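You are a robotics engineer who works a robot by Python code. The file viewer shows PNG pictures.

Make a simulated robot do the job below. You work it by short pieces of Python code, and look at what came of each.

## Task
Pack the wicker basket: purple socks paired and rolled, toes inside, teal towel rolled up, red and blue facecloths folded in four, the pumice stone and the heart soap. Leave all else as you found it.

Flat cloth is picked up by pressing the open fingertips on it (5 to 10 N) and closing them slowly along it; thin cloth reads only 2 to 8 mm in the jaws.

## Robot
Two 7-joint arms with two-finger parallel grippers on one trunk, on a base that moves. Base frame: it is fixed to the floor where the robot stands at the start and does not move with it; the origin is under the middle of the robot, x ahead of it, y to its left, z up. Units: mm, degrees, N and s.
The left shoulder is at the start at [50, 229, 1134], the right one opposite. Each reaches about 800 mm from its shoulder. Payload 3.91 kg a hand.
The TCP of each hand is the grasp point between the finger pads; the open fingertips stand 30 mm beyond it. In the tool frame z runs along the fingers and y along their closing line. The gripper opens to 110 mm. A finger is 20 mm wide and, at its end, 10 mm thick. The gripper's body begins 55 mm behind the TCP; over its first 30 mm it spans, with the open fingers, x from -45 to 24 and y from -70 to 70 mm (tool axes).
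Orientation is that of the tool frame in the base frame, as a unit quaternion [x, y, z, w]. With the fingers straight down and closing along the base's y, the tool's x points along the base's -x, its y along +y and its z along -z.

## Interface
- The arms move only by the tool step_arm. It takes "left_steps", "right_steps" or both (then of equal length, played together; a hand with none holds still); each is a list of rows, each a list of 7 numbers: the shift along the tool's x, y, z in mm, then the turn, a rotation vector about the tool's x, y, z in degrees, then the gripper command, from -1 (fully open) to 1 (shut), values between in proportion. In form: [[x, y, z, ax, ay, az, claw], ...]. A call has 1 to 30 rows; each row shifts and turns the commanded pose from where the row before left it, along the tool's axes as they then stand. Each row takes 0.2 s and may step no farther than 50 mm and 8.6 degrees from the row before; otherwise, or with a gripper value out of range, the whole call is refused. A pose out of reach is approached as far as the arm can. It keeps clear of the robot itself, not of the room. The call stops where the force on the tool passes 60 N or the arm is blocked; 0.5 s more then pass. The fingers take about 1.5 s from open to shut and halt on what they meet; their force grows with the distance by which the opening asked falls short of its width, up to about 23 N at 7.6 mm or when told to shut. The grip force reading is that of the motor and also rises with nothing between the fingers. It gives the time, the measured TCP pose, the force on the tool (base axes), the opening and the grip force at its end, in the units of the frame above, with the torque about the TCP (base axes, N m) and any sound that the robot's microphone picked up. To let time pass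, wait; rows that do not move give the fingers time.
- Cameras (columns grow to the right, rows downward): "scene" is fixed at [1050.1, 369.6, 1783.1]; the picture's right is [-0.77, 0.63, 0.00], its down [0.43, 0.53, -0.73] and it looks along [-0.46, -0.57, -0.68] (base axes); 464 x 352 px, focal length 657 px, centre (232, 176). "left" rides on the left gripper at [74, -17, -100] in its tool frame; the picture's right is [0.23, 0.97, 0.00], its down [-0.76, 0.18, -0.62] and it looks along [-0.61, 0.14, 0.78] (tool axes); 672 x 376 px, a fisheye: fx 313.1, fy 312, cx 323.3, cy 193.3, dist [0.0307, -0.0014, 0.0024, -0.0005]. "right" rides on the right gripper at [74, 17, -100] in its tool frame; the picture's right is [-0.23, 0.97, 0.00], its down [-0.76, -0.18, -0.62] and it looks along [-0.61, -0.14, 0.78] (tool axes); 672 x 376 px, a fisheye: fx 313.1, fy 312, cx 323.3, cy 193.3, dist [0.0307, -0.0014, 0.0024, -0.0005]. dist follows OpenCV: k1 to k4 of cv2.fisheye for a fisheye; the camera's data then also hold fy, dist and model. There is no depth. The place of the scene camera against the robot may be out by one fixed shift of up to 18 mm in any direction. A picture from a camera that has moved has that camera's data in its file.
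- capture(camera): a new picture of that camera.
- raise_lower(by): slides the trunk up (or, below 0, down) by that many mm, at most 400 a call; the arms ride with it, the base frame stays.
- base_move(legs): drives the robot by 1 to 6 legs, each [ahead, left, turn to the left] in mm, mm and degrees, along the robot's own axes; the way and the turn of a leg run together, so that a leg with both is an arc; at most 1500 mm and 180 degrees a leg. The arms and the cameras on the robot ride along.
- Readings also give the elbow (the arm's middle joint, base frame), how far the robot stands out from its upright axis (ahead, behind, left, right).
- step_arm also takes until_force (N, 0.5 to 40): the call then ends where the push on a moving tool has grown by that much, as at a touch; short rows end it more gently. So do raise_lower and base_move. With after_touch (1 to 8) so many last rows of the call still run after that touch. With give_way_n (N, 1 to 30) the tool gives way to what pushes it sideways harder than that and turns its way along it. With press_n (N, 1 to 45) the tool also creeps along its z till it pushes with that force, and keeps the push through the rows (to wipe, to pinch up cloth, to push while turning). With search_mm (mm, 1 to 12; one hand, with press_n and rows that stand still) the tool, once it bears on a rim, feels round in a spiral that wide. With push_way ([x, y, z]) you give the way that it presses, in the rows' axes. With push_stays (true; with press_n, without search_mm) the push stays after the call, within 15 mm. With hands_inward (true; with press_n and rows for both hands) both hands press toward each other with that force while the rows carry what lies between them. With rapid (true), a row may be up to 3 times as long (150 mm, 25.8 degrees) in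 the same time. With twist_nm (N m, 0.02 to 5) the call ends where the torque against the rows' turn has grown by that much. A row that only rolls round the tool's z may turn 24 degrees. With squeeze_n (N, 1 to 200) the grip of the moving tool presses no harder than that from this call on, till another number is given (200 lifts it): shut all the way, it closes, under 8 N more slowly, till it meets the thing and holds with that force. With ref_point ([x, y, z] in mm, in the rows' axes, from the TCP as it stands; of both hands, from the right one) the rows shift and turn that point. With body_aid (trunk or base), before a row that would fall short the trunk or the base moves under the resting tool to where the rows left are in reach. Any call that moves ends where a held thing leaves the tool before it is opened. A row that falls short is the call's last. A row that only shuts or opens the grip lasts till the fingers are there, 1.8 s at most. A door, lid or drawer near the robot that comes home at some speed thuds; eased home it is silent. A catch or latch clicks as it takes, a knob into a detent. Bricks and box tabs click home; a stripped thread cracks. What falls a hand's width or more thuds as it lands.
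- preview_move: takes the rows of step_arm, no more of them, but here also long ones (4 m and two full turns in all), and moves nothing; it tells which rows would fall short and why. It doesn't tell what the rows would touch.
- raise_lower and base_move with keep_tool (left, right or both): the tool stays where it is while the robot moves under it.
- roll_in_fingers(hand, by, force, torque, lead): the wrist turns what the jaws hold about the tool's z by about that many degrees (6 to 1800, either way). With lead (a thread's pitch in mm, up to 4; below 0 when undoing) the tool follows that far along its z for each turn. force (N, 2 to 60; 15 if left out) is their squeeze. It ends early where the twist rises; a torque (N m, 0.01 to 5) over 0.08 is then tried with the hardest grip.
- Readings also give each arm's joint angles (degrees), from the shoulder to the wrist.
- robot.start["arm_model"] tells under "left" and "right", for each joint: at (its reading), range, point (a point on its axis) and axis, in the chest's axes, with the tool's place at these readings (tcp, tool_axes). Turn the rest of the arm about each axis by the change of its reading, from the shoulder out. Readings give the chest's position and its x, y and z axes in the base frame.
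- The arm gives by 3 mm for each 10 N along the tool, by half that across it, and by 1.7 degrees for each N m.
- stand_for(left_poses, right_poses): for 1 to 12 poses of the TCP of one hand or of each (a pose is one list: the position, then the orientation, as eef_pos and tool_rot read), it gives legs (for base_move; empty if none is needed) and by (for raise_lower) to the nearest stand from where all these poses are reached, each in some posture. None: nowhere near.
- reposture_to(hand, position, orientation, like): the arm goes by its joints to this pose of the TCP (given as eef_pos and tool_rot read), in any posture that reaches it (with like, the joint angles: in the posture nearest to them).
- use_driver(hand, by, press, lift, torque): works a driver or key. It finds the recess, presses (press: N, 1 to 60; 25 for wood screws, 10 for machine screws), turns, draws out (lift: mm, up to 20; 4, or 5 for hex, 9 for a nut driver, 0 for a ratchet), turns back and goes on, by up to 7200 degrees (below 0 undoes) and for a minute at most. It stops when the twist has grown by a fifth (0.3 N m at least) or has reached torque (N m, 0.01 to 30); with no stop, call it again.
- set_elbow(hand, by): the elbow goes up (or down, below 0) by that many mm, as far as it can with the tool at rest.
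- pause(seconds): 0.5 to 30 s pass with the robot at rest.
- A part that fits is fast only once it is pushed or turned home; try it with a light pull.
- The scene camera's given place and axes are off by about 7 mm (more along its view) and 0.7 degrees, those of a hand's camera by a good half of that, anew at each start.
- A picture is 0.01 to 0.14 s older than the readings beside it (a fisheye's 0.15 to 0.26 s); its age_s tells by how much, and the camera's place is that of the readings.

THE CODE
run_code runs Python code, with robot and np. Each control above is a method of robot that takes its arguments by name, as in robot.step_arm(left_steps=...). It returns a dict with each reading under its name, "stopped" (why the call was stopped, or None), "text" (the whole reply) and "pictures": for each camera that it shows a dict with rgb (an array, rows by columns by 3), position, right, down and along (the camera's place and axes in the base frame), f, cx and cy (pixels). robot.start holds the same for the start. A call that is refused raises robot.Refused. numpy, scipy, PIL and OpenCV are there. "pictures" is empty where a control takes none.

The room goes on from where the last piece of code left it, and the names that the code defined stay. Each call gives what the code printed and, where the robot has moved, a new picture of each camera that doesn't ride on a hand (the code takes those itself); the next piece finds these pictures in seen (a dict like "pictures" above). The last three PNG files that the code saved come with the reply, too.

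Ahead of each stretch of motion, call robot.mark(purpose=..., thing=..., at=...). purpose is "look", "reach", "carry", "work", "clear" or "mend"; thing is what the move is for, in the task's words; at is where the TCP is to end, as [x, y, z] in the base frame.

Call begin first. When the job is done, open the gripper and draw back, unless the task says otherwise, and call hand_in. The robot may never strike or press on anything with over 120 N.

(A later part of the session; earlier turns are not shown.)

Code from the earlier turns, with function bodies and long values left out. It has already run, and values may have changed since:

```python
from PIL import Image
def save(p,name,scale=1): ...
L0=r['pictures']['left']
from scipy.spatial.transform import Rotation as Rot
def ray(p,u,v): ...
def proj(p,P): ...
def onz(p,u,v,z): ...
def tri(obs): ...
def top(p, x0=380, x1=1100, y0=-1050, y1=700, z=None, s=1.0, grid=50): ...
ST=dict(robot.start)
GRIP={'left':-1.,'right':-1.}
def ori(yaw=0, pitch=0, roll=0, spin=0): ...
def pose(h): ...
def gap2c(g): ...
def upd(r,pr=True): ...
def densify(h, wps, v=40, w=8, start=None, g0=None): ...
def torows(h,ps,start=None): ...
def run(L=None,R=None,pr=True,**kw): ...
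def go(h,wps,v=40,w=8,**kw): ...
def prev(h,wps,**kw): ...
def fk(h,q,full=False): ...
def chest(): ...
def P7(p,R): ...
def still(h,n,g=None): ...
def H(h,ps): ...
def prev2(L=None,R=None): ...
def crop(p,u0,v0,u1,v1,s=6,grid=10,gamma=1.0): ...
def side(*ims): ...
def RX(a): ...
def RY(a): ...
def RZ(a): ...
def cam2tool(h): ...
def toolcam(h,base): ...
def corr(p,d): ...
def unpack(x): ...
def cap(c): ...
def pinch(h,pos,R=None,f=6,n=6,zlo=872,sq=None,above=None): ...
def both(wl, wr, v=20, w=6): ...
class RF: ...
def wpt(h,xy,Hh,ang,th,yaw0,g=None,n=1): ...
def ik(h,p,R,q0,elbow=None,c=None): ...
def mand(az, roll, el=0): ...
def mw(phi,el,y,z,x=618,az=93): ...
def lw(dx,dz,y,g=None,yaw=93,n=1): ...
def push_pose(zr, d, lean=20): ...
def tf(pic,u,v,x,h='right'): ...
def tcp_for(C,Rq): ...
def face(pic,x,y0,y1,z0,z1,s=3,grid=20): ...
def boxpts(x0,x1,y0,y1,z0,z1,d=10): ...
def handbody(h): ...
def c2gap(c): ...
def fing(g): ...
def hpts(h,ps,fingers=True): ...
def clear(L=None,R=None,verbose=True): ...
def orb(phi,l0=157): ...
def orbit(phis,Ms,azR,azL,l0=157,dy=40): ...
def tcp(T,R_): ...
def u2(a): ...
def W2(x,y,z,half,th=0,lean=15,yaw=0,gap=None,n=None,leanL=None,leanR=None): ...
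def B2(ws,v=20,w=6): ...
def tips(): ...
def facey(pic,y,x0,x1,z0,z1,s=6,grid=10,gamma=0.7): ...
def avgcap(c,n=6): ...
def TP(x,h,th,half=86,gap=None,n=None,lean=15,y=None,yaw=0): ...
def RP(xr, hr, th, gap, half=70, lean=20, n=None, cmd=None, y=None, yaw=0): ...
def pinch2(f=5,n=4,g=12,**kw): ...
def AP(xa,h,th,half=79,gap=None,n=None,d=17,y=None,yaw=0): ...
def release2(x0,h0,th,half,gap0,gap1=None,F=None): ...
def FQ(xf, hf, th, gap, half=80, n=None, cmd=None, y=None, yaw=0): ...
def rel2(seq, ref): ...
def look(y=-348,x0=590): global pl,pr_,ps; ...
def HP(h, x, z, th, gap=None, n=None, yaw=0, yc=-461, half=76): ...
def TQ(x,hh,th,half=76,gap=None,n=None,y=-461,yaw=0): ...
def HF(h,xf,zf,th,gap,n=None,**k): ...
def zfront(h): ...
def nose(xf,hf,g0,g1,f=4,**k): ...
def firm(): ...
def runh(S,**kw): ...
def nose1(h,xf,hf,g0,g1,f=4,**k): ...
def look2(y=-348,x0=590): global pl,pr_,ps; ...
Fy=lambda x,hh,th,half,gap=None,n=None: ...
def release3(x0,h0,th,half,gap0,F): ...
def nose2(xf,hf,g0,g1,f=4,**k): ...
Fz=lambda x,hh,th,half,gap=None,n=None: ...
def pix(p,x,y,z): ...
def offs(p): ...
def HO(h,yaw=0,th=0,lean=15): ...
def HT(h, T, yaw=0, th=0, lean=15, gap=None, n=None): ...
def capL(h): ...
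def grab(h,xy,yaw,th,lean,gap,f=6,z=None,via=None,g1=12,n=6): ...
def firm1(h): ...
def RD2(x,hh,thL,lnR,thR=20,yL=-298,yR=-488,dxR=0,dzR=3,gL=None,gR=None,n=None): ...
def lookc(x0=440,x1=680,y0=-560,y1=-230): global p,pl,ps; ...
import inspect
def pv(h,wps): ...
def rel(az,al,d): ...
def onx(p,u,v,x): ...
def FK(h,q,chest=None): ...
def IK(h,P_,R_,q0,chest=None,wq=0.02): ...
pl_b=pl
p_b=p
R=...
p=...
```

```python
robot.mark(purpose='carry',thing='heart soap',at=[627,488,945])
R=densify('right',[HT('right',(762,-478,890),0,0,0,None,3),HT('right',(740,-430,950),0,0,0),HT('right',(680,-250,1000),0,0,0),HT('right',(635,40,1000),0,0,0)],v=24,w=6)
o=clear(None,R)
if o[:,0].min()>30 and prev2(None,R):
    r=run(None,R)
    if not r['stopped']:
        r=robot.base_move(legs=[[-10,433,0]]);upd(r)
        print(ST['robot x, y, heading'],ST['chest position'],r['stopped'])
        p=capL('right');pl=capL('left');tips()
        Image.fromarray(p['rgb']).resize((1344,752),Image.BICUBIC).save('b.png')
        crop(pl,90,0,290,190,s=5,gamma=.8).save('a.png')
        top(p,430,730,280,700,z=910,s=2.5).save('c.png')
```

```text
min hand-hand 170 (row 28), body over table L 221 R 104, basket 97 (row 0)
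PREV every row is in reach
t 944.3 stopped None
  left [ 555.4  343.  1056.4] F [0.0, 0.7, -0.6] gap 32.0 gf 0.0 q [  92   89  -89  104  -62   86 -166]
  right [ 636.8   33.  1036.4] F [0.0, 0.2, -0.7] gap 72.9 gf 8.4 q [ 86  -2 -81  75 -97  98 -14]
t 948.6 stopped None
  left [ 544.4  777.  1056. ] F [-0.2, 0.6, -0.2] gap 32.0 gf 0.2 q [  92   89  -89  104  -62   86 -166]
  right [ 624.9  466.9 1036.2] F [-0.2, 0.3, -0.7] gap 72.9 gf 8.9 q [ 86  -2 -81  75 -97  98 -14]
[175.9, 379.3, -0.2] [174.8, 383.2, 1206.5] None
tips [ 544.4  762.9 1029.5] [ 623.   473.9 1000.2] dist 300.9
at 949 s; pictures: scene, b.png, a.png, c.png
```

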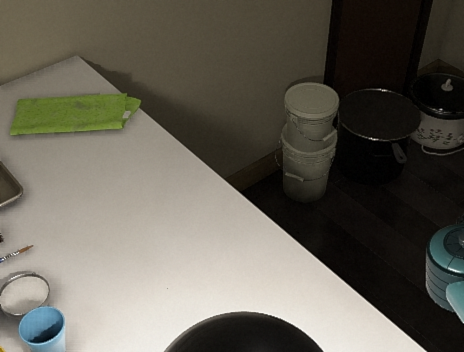

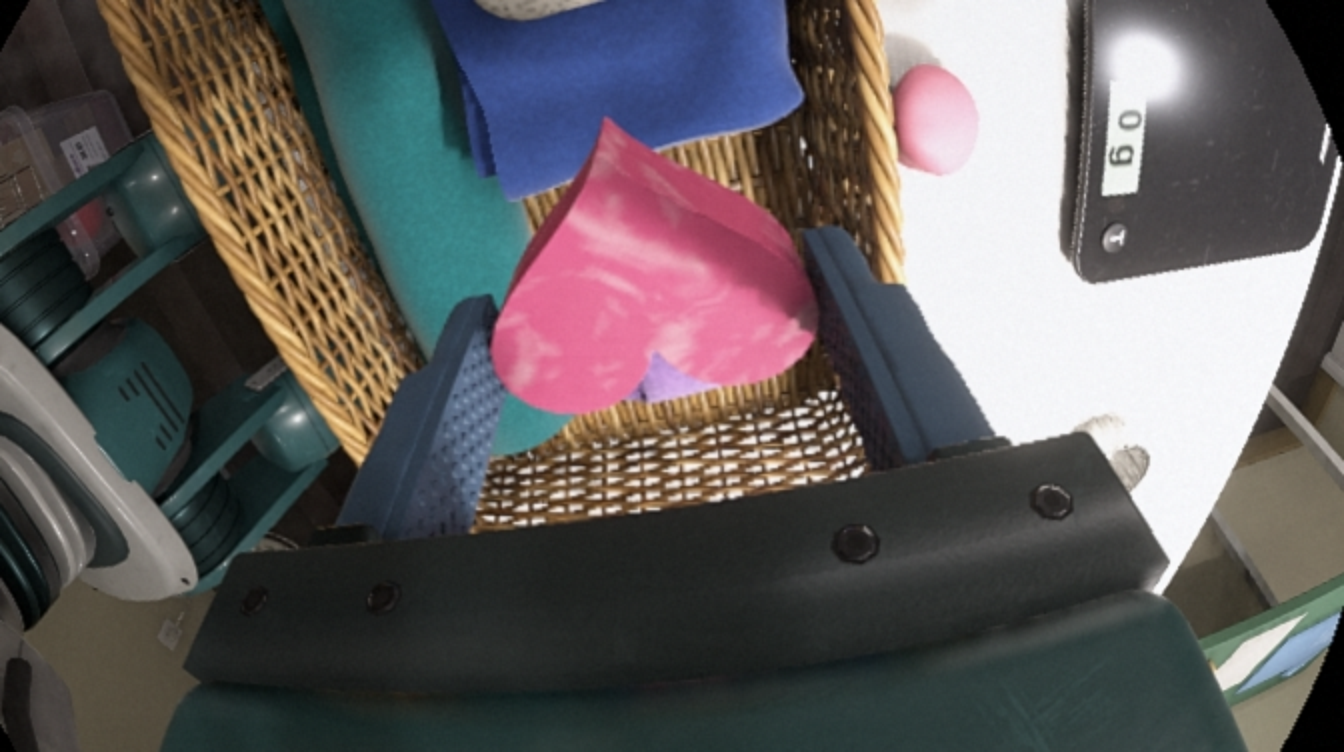

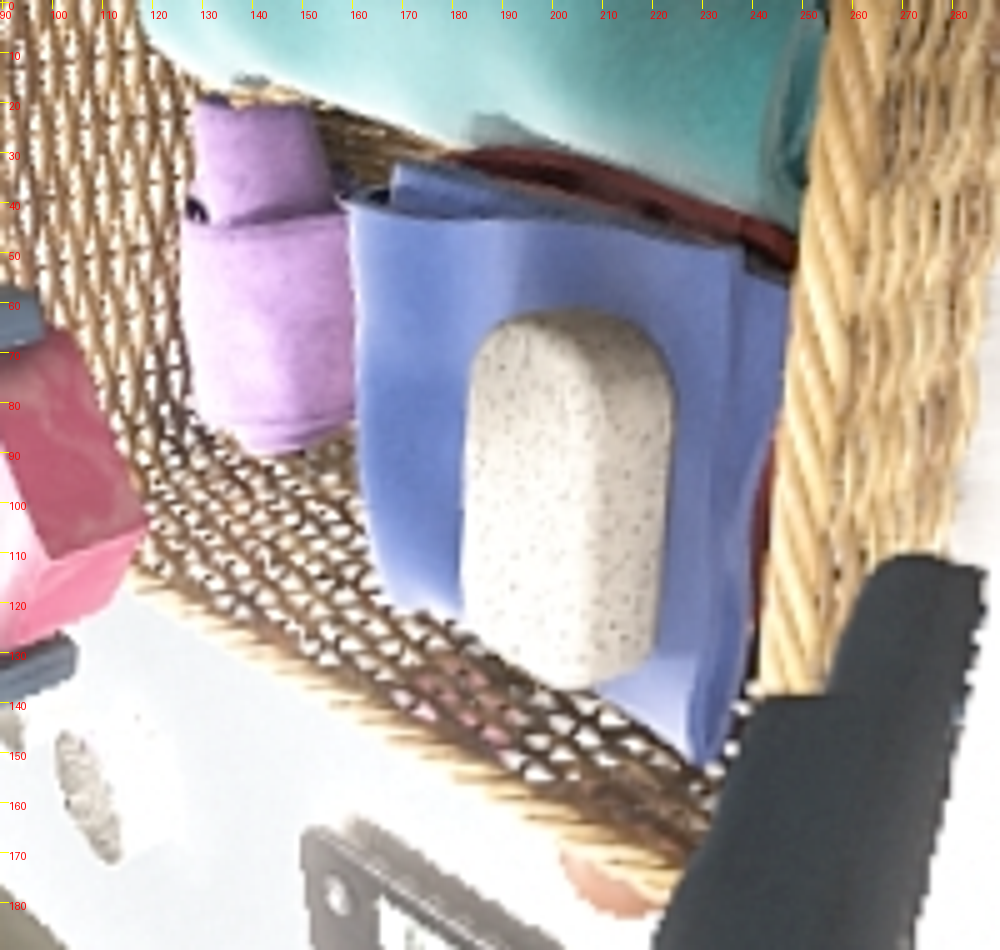

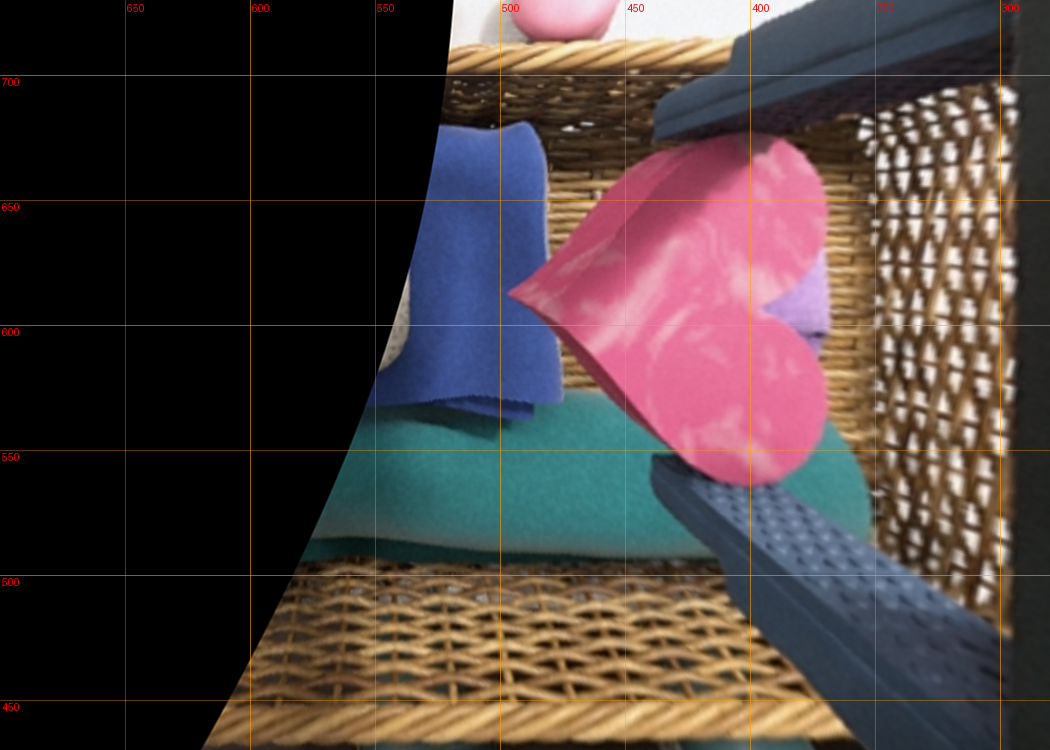

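```python
half=np.array([(0,42),(6,36),(14,29),(22,23),(30,14),(35,5),(36.5,-2),(35,-9),(30,-15.5),(23,-18.5),(15,-18),(8,-14),(3,-9),(0,-5)],float)
H=np.vstack([half,half[-2:0:-1]*[-1,1]])
Hd=np.vstack([np.linspace(a,b,6) for a,b in zip(H,np.roll(H,-1,0))])
x_,y_=H.T;cr=x_*np.roll(y_,-1)-np.roll(x_,-1)*y_;com=np.array([((x_+np.roll(x_,-1))*cr).sum(),((y_+np.roll(y_,-1))*cr).sum()])/(3*cr.sum());print(com)
Fg=np.array([(s*a,b) for s in(-1,1) for a in (37,45,52) for b in(-10,0,10)],float)
def sd(P_):
    q_=np.abs(P_-[627,564])-[39-14,25-14];return np.linalg.norm(np.maximum(q_,0),axis=1)+np.minimum(q_.max(1),0)-14
for yaw in (0,10,20,30,40):
  for x0 in (612,620,628):
    M=Rot.from_euler('z',yaw,degrees=True).as_matrix()[:2,:2]
    for y0 in np.arange(530,480,-1):
        if sd(Hd@M.T+[x0,y0]).min()>1.5 and sd(Fg@M.T+[x0,y0]).min()>1.5:break
    print(yaw,x0,y0,(M@com+[x0,y0]).round(1),(Hd@M.T+[x0,y0]).min(0).round())
```

```text
[-0.          6.39018541]
0 612 495 [612.  501.4] [576. 476.]
0 620 495 [620.  501.4] [584. 476.]
0 628 495 [628.  501.4] [592. 476.]
10 612 496 [610.9 502.3] [576. 474.]
10 620 496 [618.9 502.3] [584. 474.]
10 628 496 [626.9 502.3] [592. 474.]
20 612 498 [609.8 504. ] [577. 473.]
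20 620 498 [617.8 504. ] [585. 473.]
20 628 498 [625.8 504. ] [593. 473.]
30 612 502 [608.8 507.5] [579. 474.]
30 620 501 [616.8 506.5] [587. 473.]
30 628 501 [624.8 506.5] [595. 473.]
40 612 496 [607.9 500.9] [580. 465.]
40 620 496 [615.9 500.9] [588. 465.]
40 628 499 [623.9 503.9] [596. 468.]
at 949 s; pictures: none, as the robot has not moved
```

```python
R=densify('right',[HT('right',(622,494,965),24,0,0),HT('right',(622,499,942),28,0,0)],v=12,w=5)
o=clear(None,R)
if prev2(None,R):
    r=run(None,R,pr=False)
    R=densify('right',[HT('right',(622,499.5,900),28,0,0)],v=5)
    r=run(None,R,until_force=1.6)
    p=capL('right');pl=capL('left');tips()
    Image.fromarray(p['rgb']).resize((1344,752),Image.BICUBIC).save('b.png')
    crop(pl,90,0,290,190,s=5,gamma=.8).save('a.png')
```

```text
min hand-hand 140 (row 6), body over table L 220 R 176, basket 50 (row 6)
PREV every row is in reach
t 953.0 stopped stopped in row 9 (right hand): the force on the tool changed by as much as was asked; the commanded pose now lies on the row's line, as far along as the tool got
  left [ 544.4  776.6 1056.1] F [-0.2, 0.7, -0.3] gap 32.0 gf 0.0 q [  92   89  -89  104  -62   86 -166]
  right [624.3 493.  938.3] F [-0.3, 0.3, 0.7] gap 72.9 gf 8.1 q [  78   -7  -89   68 -102   88  -43]
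tips [ 544.4  762.5 1029.6] [622.5 499.9 902.3] dist 302.1
at 953 s; pictures: scene, b.png, a.png
```

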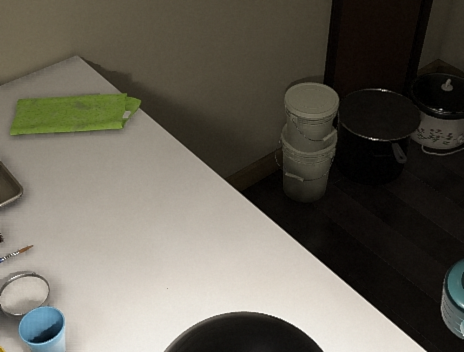

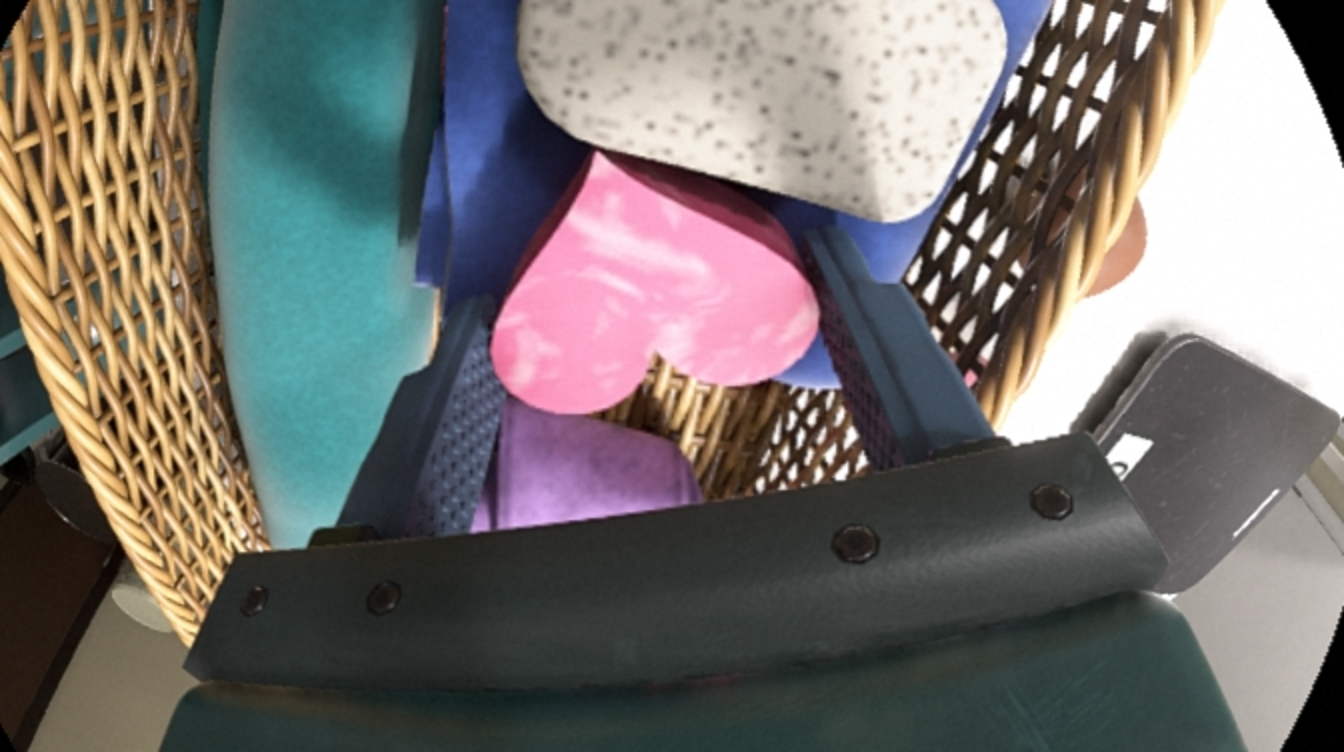

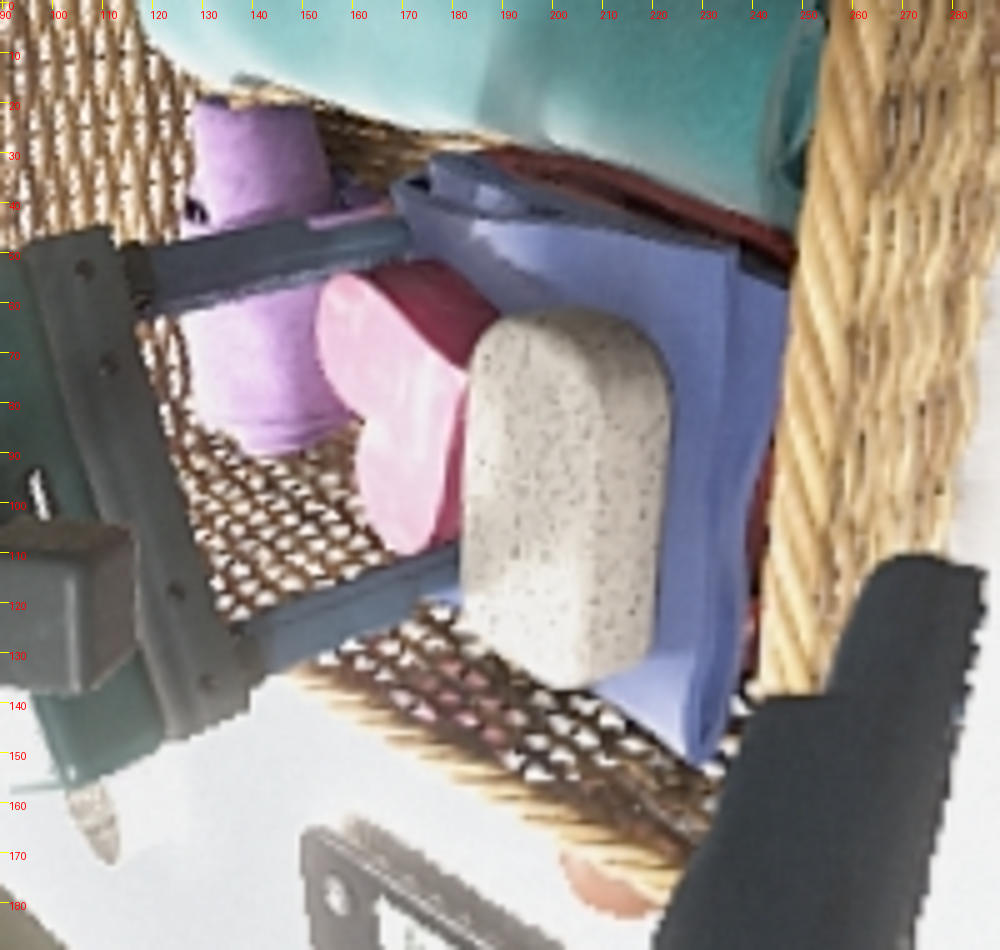

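```python
GRIP['right']=gap2c(ST['right_finger_gap'])
robot.mark(purpose='clear',thing='heart soap',at=[540,460,1090])
R=densify('right',[HT('right',(622.5,499.5,903.5),28,0,0,82,4),HT('right',(622.5,499,945),28,0,0,84),HT('right',(590,485,1010),50,0,0,90),HT('right',(540,468,1055),80,0,4,90)],v=14,w=6)
o=clear(None,R)
if prev2(None,R):
    r=run(None,R+[R[-1]],squeeze_n=200)
    pl=capL('left');p=capL('right');tips()
    crop(pl,90,0,290,190,s=5,gamma=.8).save('a.png');Image.fromarray(p['rgb']).resize((1344,752),Image.BICUBIC).save('b.png')
    top(p,430,730,260,680,z=900,s=2.5).save('c.png')
```

```text
min hand-hand 139 (row 6), body over table L 221 R 136, basket 8 (row 3)
PREV every row is in reach
t 957.3 stopped None
  left [ 544.4  776.6 1056. ] F [-0.2, 0.6, -0.4] gap 32.0 gf 0.0 q [  92   89  -90  104  -62   86 -166]
  right [ 544.4  459.9 1090.2] F [-0.2, 0.6, -0.2] gap 90.2 gf 0.1 q [ 92   2 -79  92 -84 100 -80]
tips [ 544.4  762.5 1029.5] [ 540.3  467.4 1054.3] dist 296.1
at 957 s; pictures: scene, a.png, b.png, c.png
```

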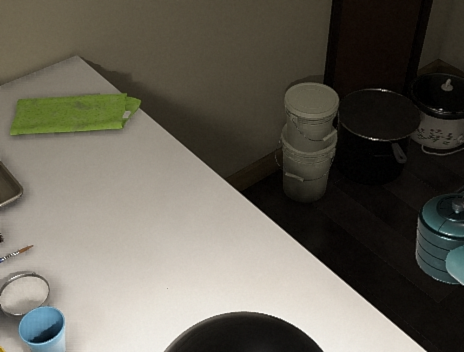

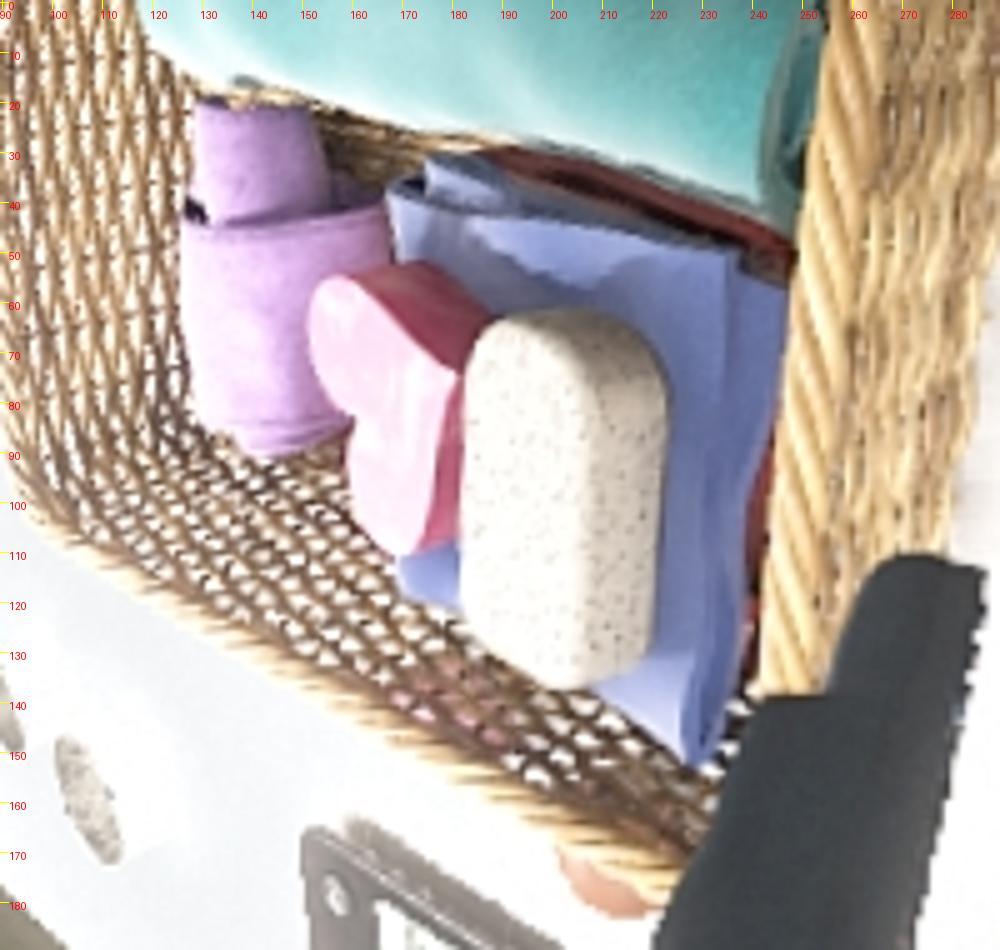

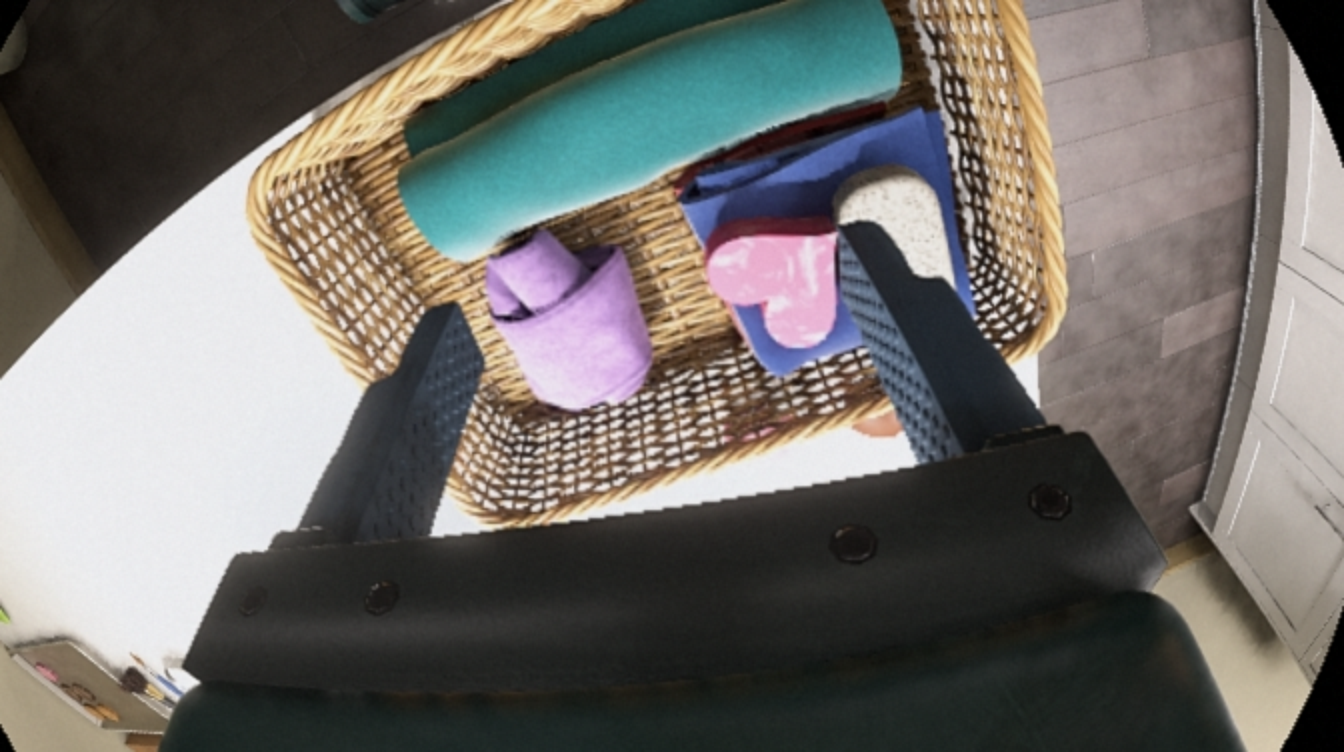

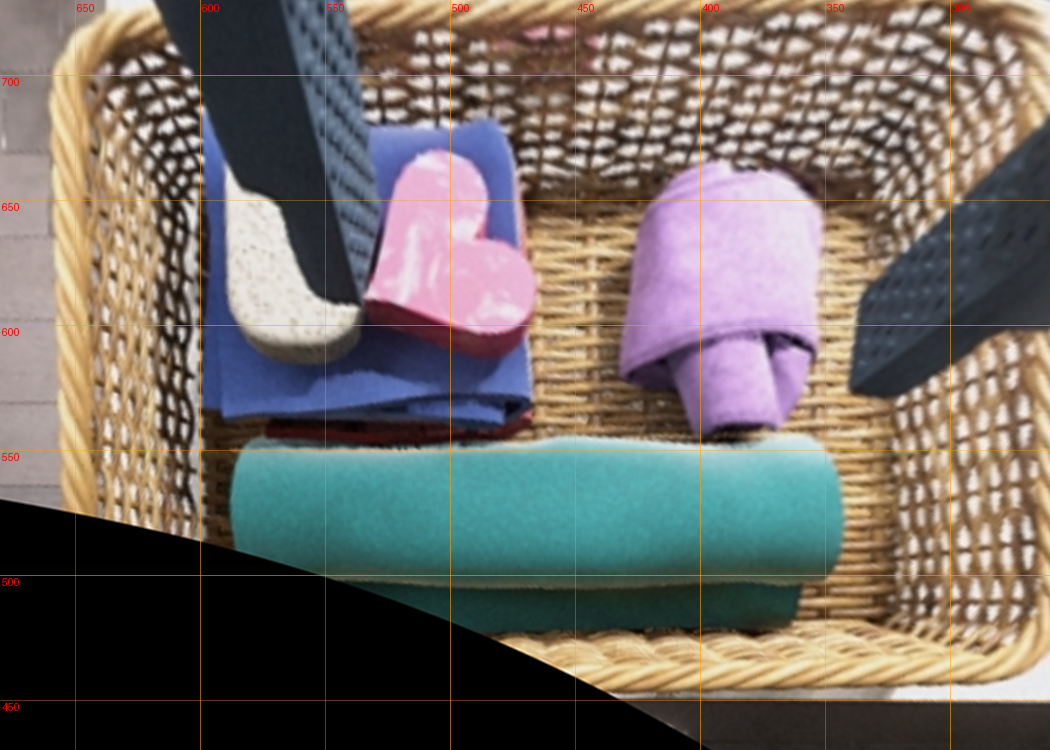

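```python
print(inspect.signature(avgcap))
def avgL(h,n=6):
    ps_=[capL(h) for _ in range(n)];q_=dict(ps_[0]);q_['rgb']=np.mean([a['rgb'].astype(float) for a in ps_],0).astype(np.uint8);return q_
pa=avgL('right');pla=avgL('left')
print(pa['position'].round(),pla['position'].round(),pl_b['position'].round(),p_b['position'].round())
crop(pa,325,30,485,125,s=8,gamma=.5).save('a.png')
crop(pla,160,15,260,160,s=7,gamma=.55).save('b.png')
crop(pl_b,250,5,440,90,s=7,gamma=.5).save('c.png')
```

```text
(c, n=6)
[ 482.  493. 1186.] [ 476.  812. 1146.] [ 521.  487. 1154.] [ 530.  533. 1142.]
at 957 s; pictures: a.png, b.png, c.png
```

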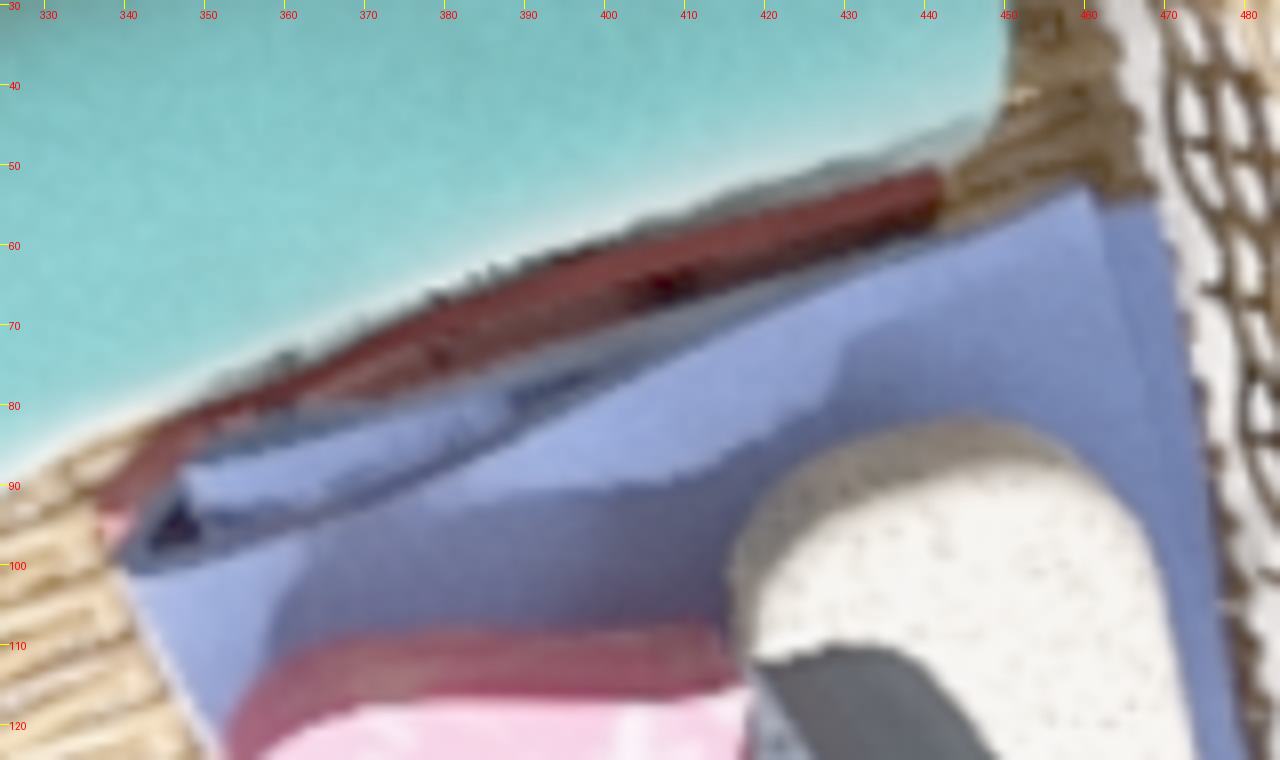

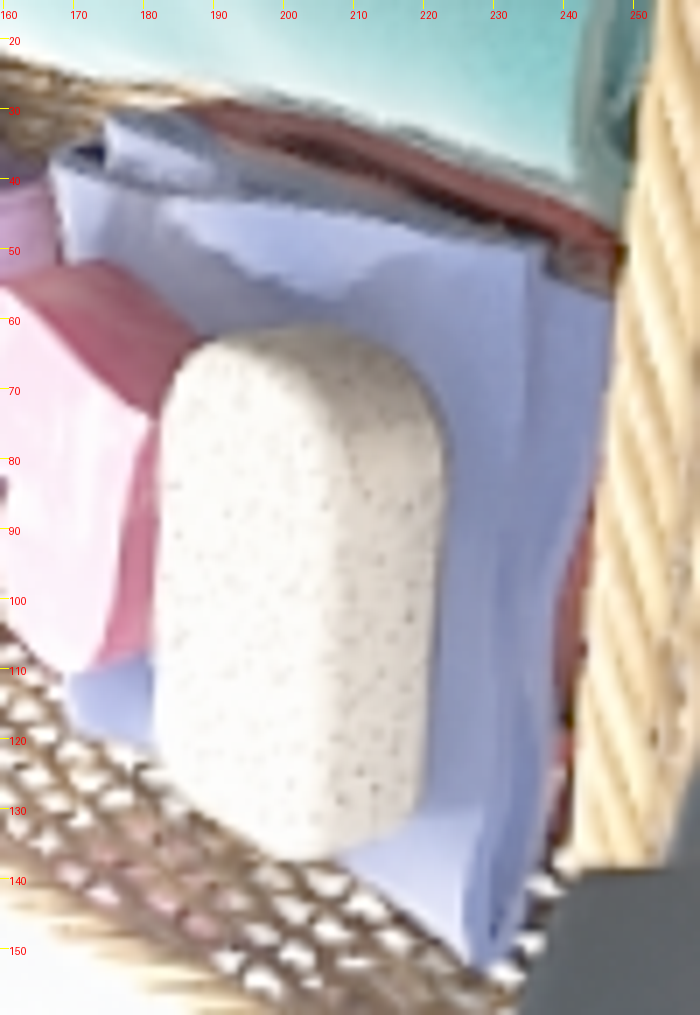

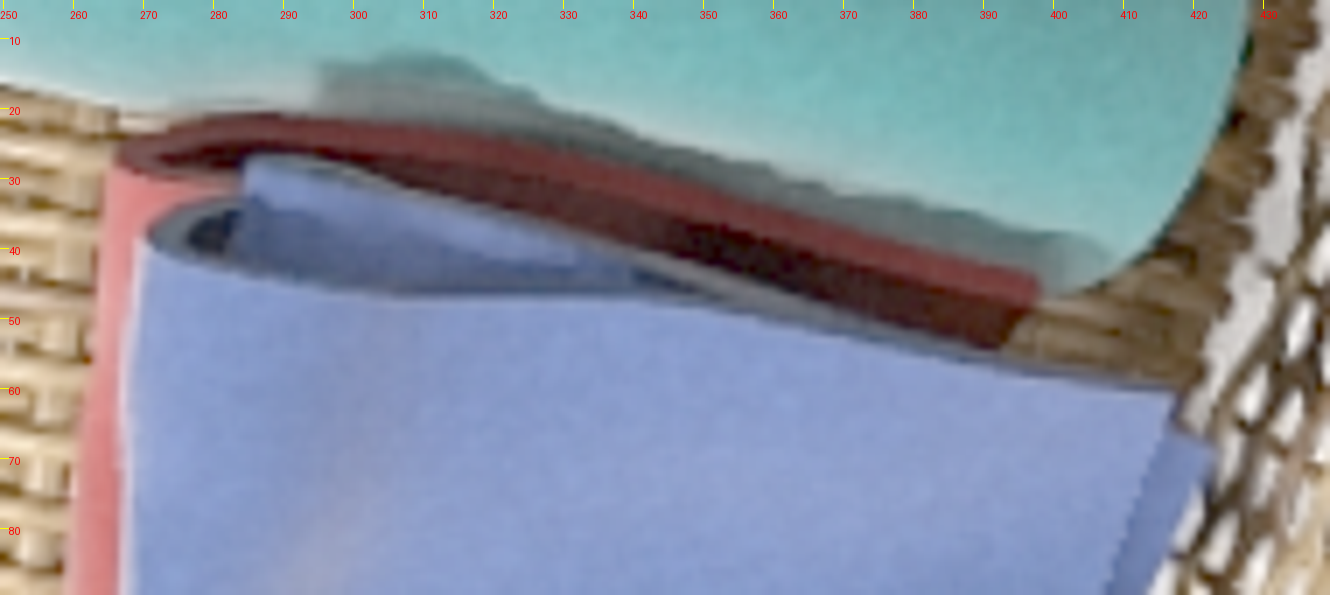

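```python
print('red end',tri([(pl_b,397.5,46),(pa,442,52),(pla,248,50)]),'red fold',tri([(pl_b,265,27),(pa,336,93),(p_b,267,54)]))
s0=robot.start['pictures'];print(list(s0))
ps=cap('scene')
side(Image.fromarray(s0['scene']['rgb']).resize((928,704),Image.BICUBIC),Image.fromarray(ps['rgb']).resize((928,704),Image.BICUBIC)).save('a.png')
if 'left' in s0: side(Image.fromarray(s0['left']['rgb']),Image.fromarray(s0['right']['rgb'])).save('b.png')
c=pix(pa,610,392,885).astype(int);crop(pa,c[0]-55,c[1]-55,c[0]+55,c[1]+55,s=9,gamma=1.0).save('c.png')
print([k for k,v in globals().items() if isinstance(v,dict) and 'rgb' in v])
```

```text
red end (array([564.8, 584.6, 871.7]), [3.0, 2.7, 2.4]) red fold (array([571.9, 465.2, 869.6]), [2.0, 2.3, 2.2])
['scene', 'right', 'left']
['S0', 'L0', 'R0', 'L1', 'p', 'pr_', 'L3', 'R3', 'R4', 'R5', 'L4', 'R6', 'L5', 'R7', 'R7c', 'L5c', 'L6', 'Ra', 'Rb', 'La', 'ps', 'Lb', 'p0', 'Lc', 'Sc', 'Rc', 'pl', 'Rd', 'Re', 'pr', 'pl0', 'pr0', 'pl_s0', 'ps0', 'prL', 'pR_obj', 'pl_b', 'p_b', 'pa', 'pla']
at 957 s; pictures: a.png, b.png, c.png
```

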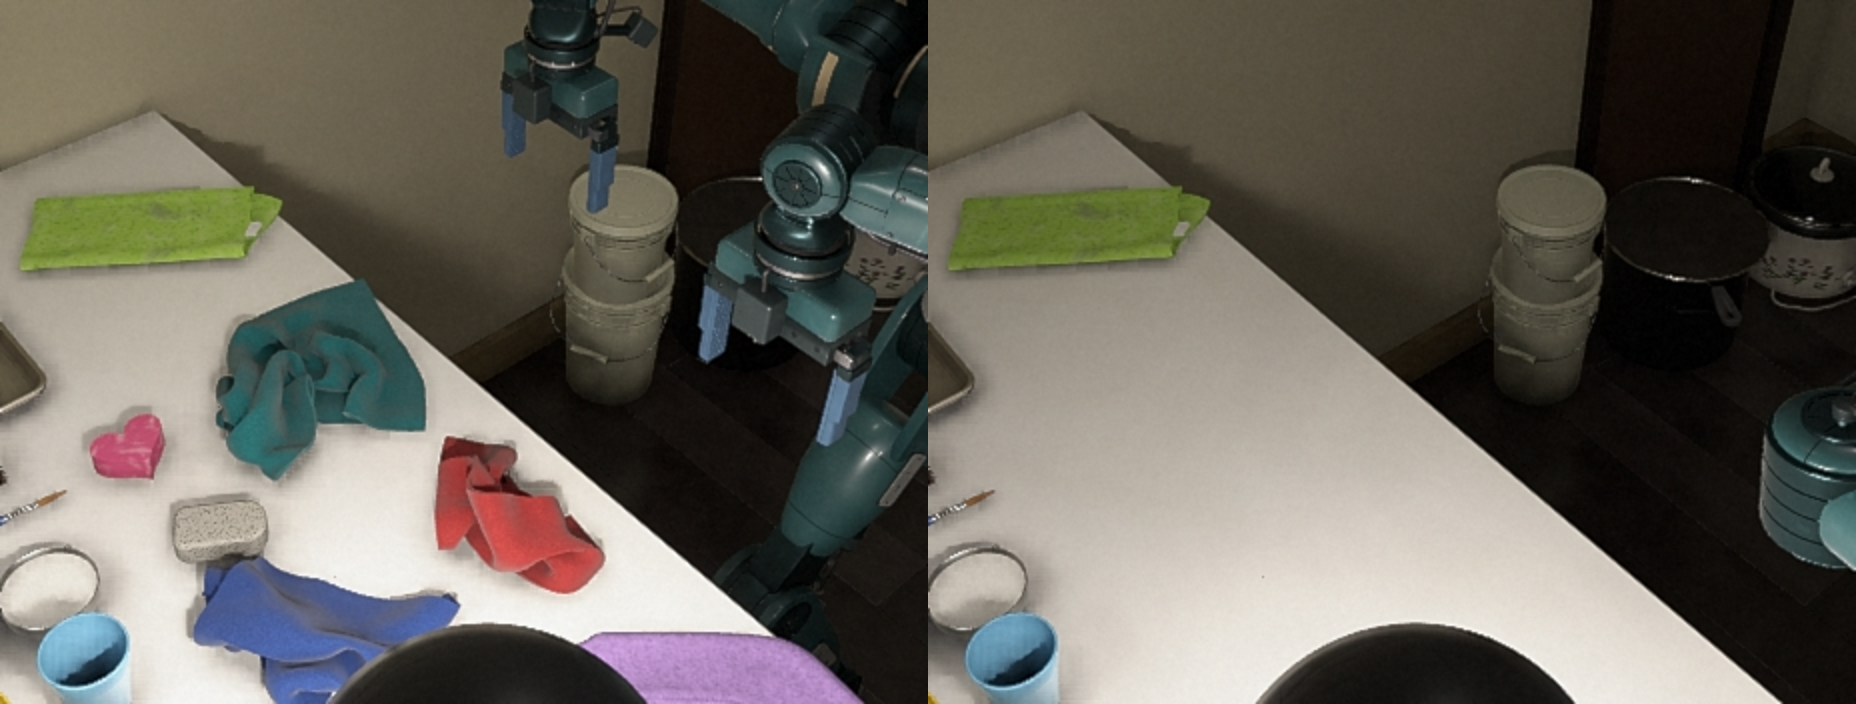

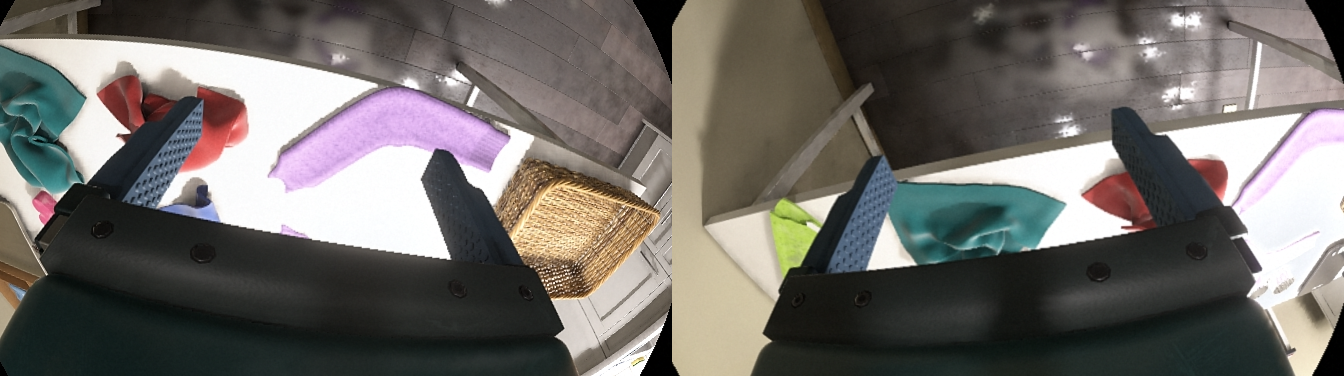

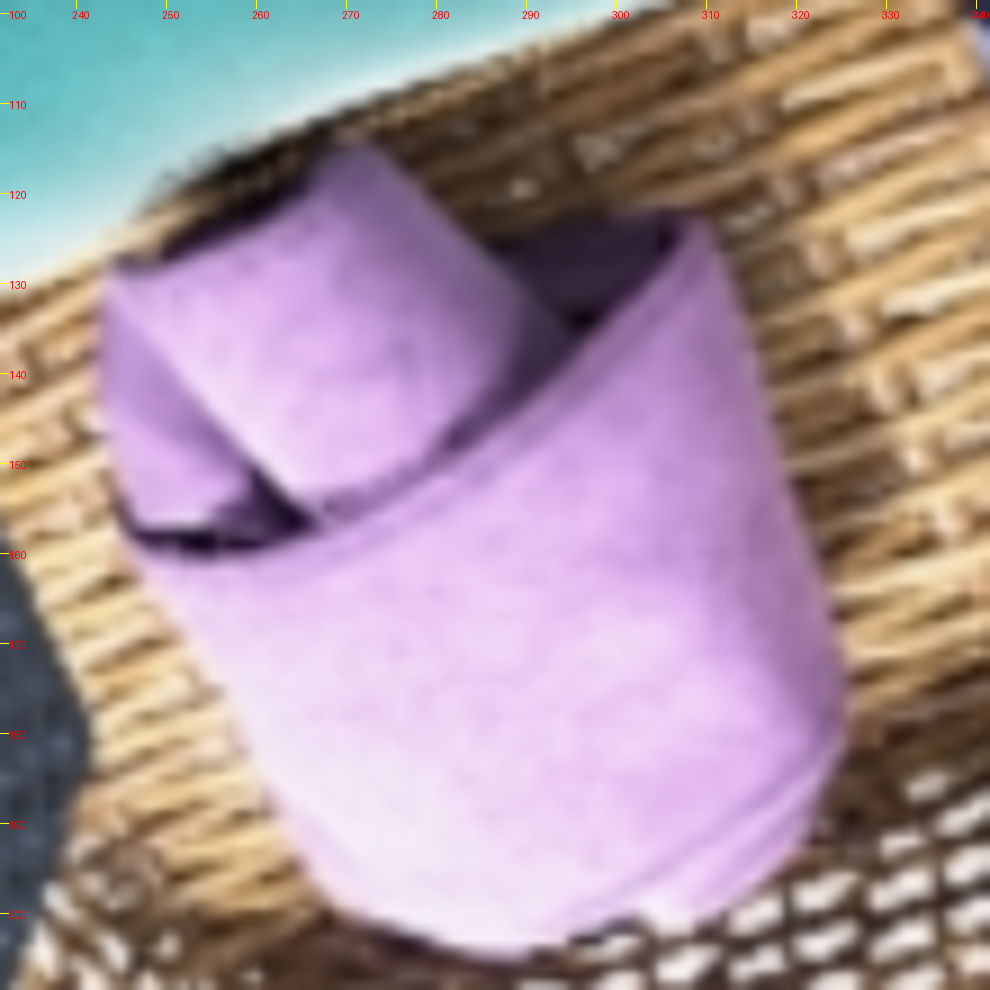

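```python
top(L0,420,760,-150,330,z=856,s=2.5).save('a.png')
side(top(pa,530,700,330,460,z=885,s=5,grid=10),top(pl_b,530,700,330,460,z=885,s=5,grid=10)).save('b.png')
crop(pla,115,10,180,100,s=10,gamma=1.3).save('c.png')
```

```text
at 957 s; pictures: a.png, b.png, c.png
```

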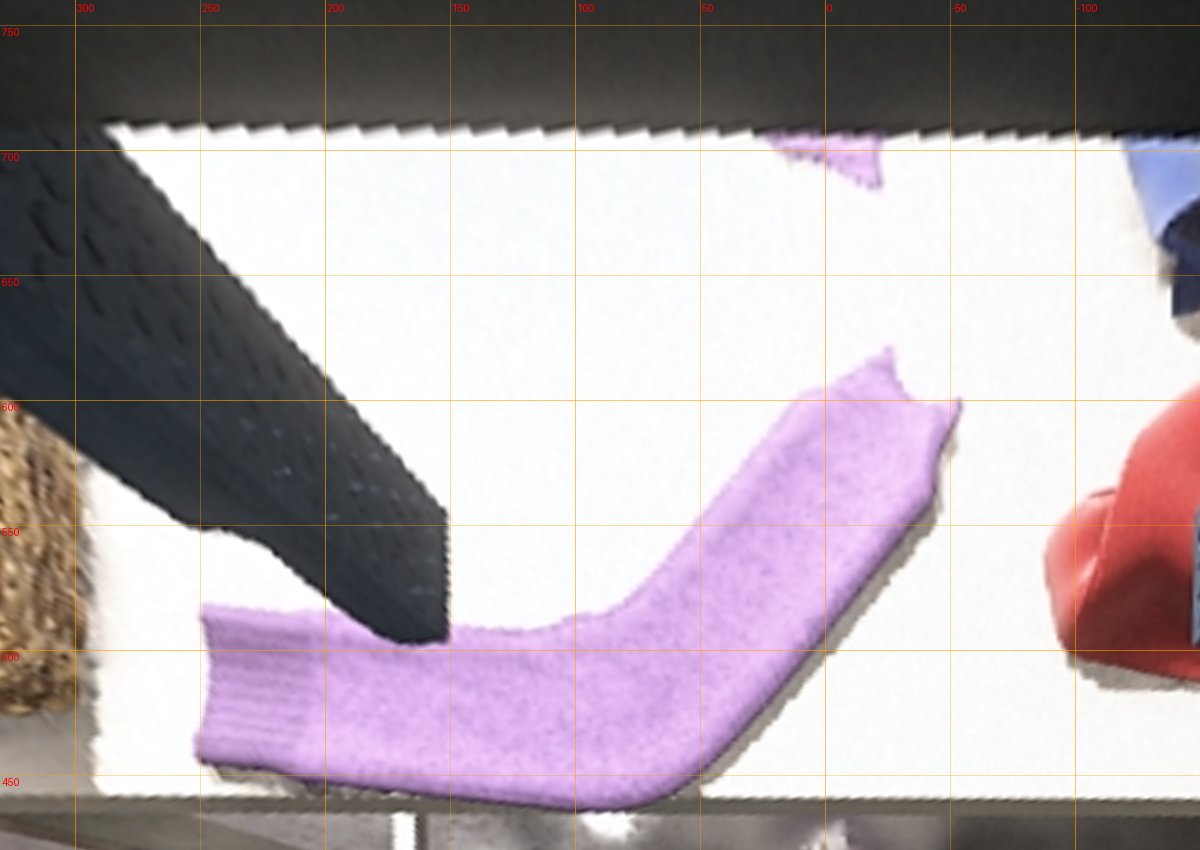

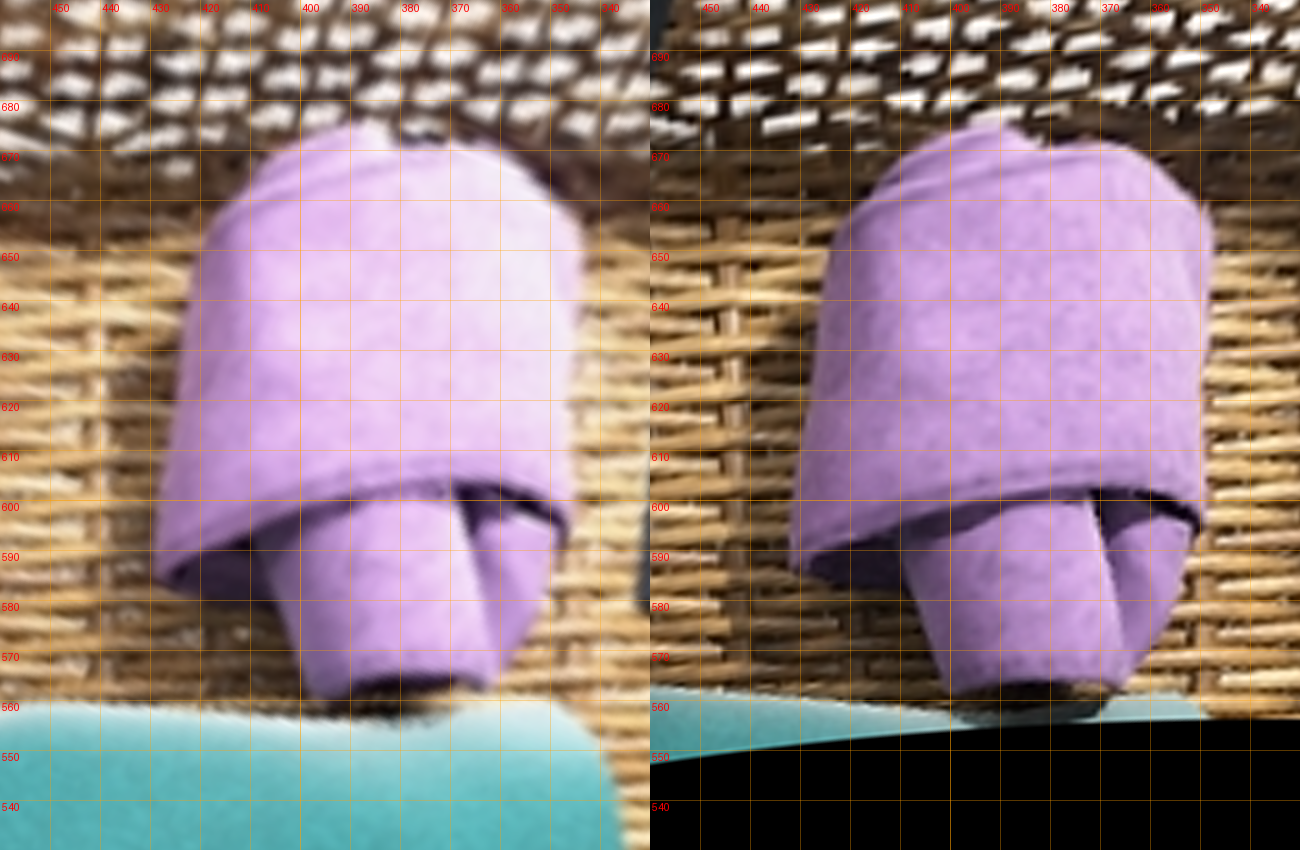

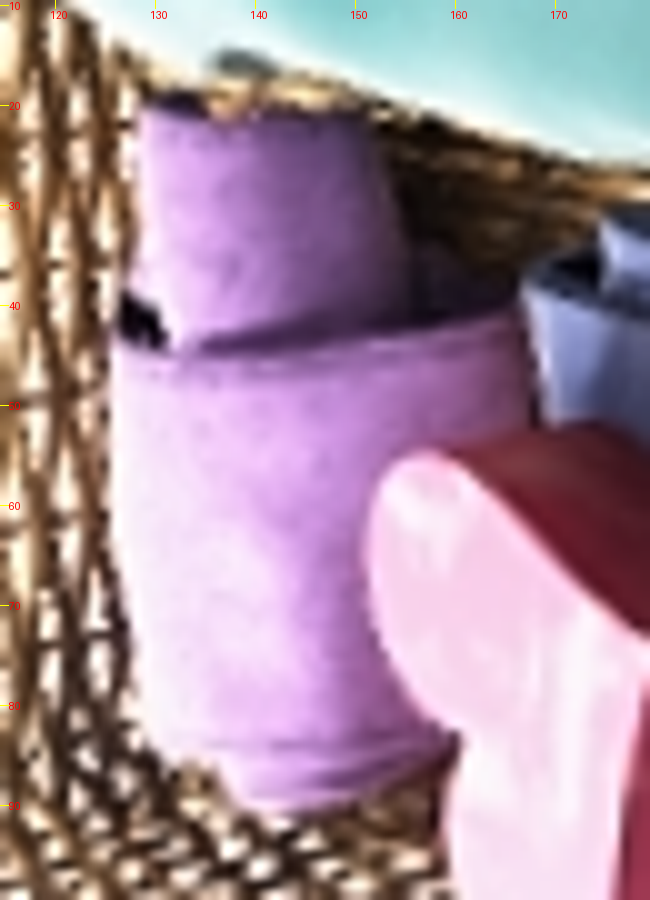

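```python
L=densify('left',[HT('left',(520,765,1075),-90,24,0,110)],v=14,w=5)
R=densify('right',[HT('right',(510,410,1095),80,0,6,110)],v=14,w=5)
o=clear(L,R)
if prev2(L,R):
    robot.mark(purpose='clear',thing='wicker basket',at=[float(v) for v in R[-1][0]])
    r=run(L+[L[-1]]*3,R+[R[-1]]*2)
    p1=capL('right')
    r=robot.pause(seconds=3);upd(r)
    p=capL('right');pl=capL('left');tips()
    Image.fromarray(p['rgb']).resize((1344,752),Image.BICUBIC).save('b.png')
    side(top(p1,430,730,260,680,z=900,s=1.6),top(p,430,730,260,680,z=900,s=1.6)).save('c.png')
    crop(pl,90,0,290,190,s=5,gamma=.8).save('a.png')
```

```text
min hand-hand 209 (row 3), body over table L 234 R 291, basket 131 (row 0)
PREV every row is in reach
t 959.2 stopped None
  left [ 519.8  777.7 1102.9] F [0.0, 0.6, -0.4] gap 109.9 gf 0.1 q [  97   92  -84  108  -63   94 -160]
  right [ 514.4  403.3 1131.3] F [0.0, 0.4, -0.3] gap 109.9 gf 0.0 q [ 98  12 -77 103 -73 101 -76]
t 962.2 stopped None
  left [ 519.9  777.7 1102.8] F [-0.1, 0.4, -0.4] gap 109.9 gf 0.0 q [  97   92  -84  108  -63   94 -160]
  right [ 514.5  403.4 1131.3] F [-0.1, 0.4, -0.4] gap 109.9 gf 0.1 q [ 98  12 -77 103 -73 101 -76]
tips [ 519.9  765.4 1075.4] [ 509.4  410.9 1095.5] dist 355.3
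at 962 s; pictures: scene, b.png, c.png, a.png
```

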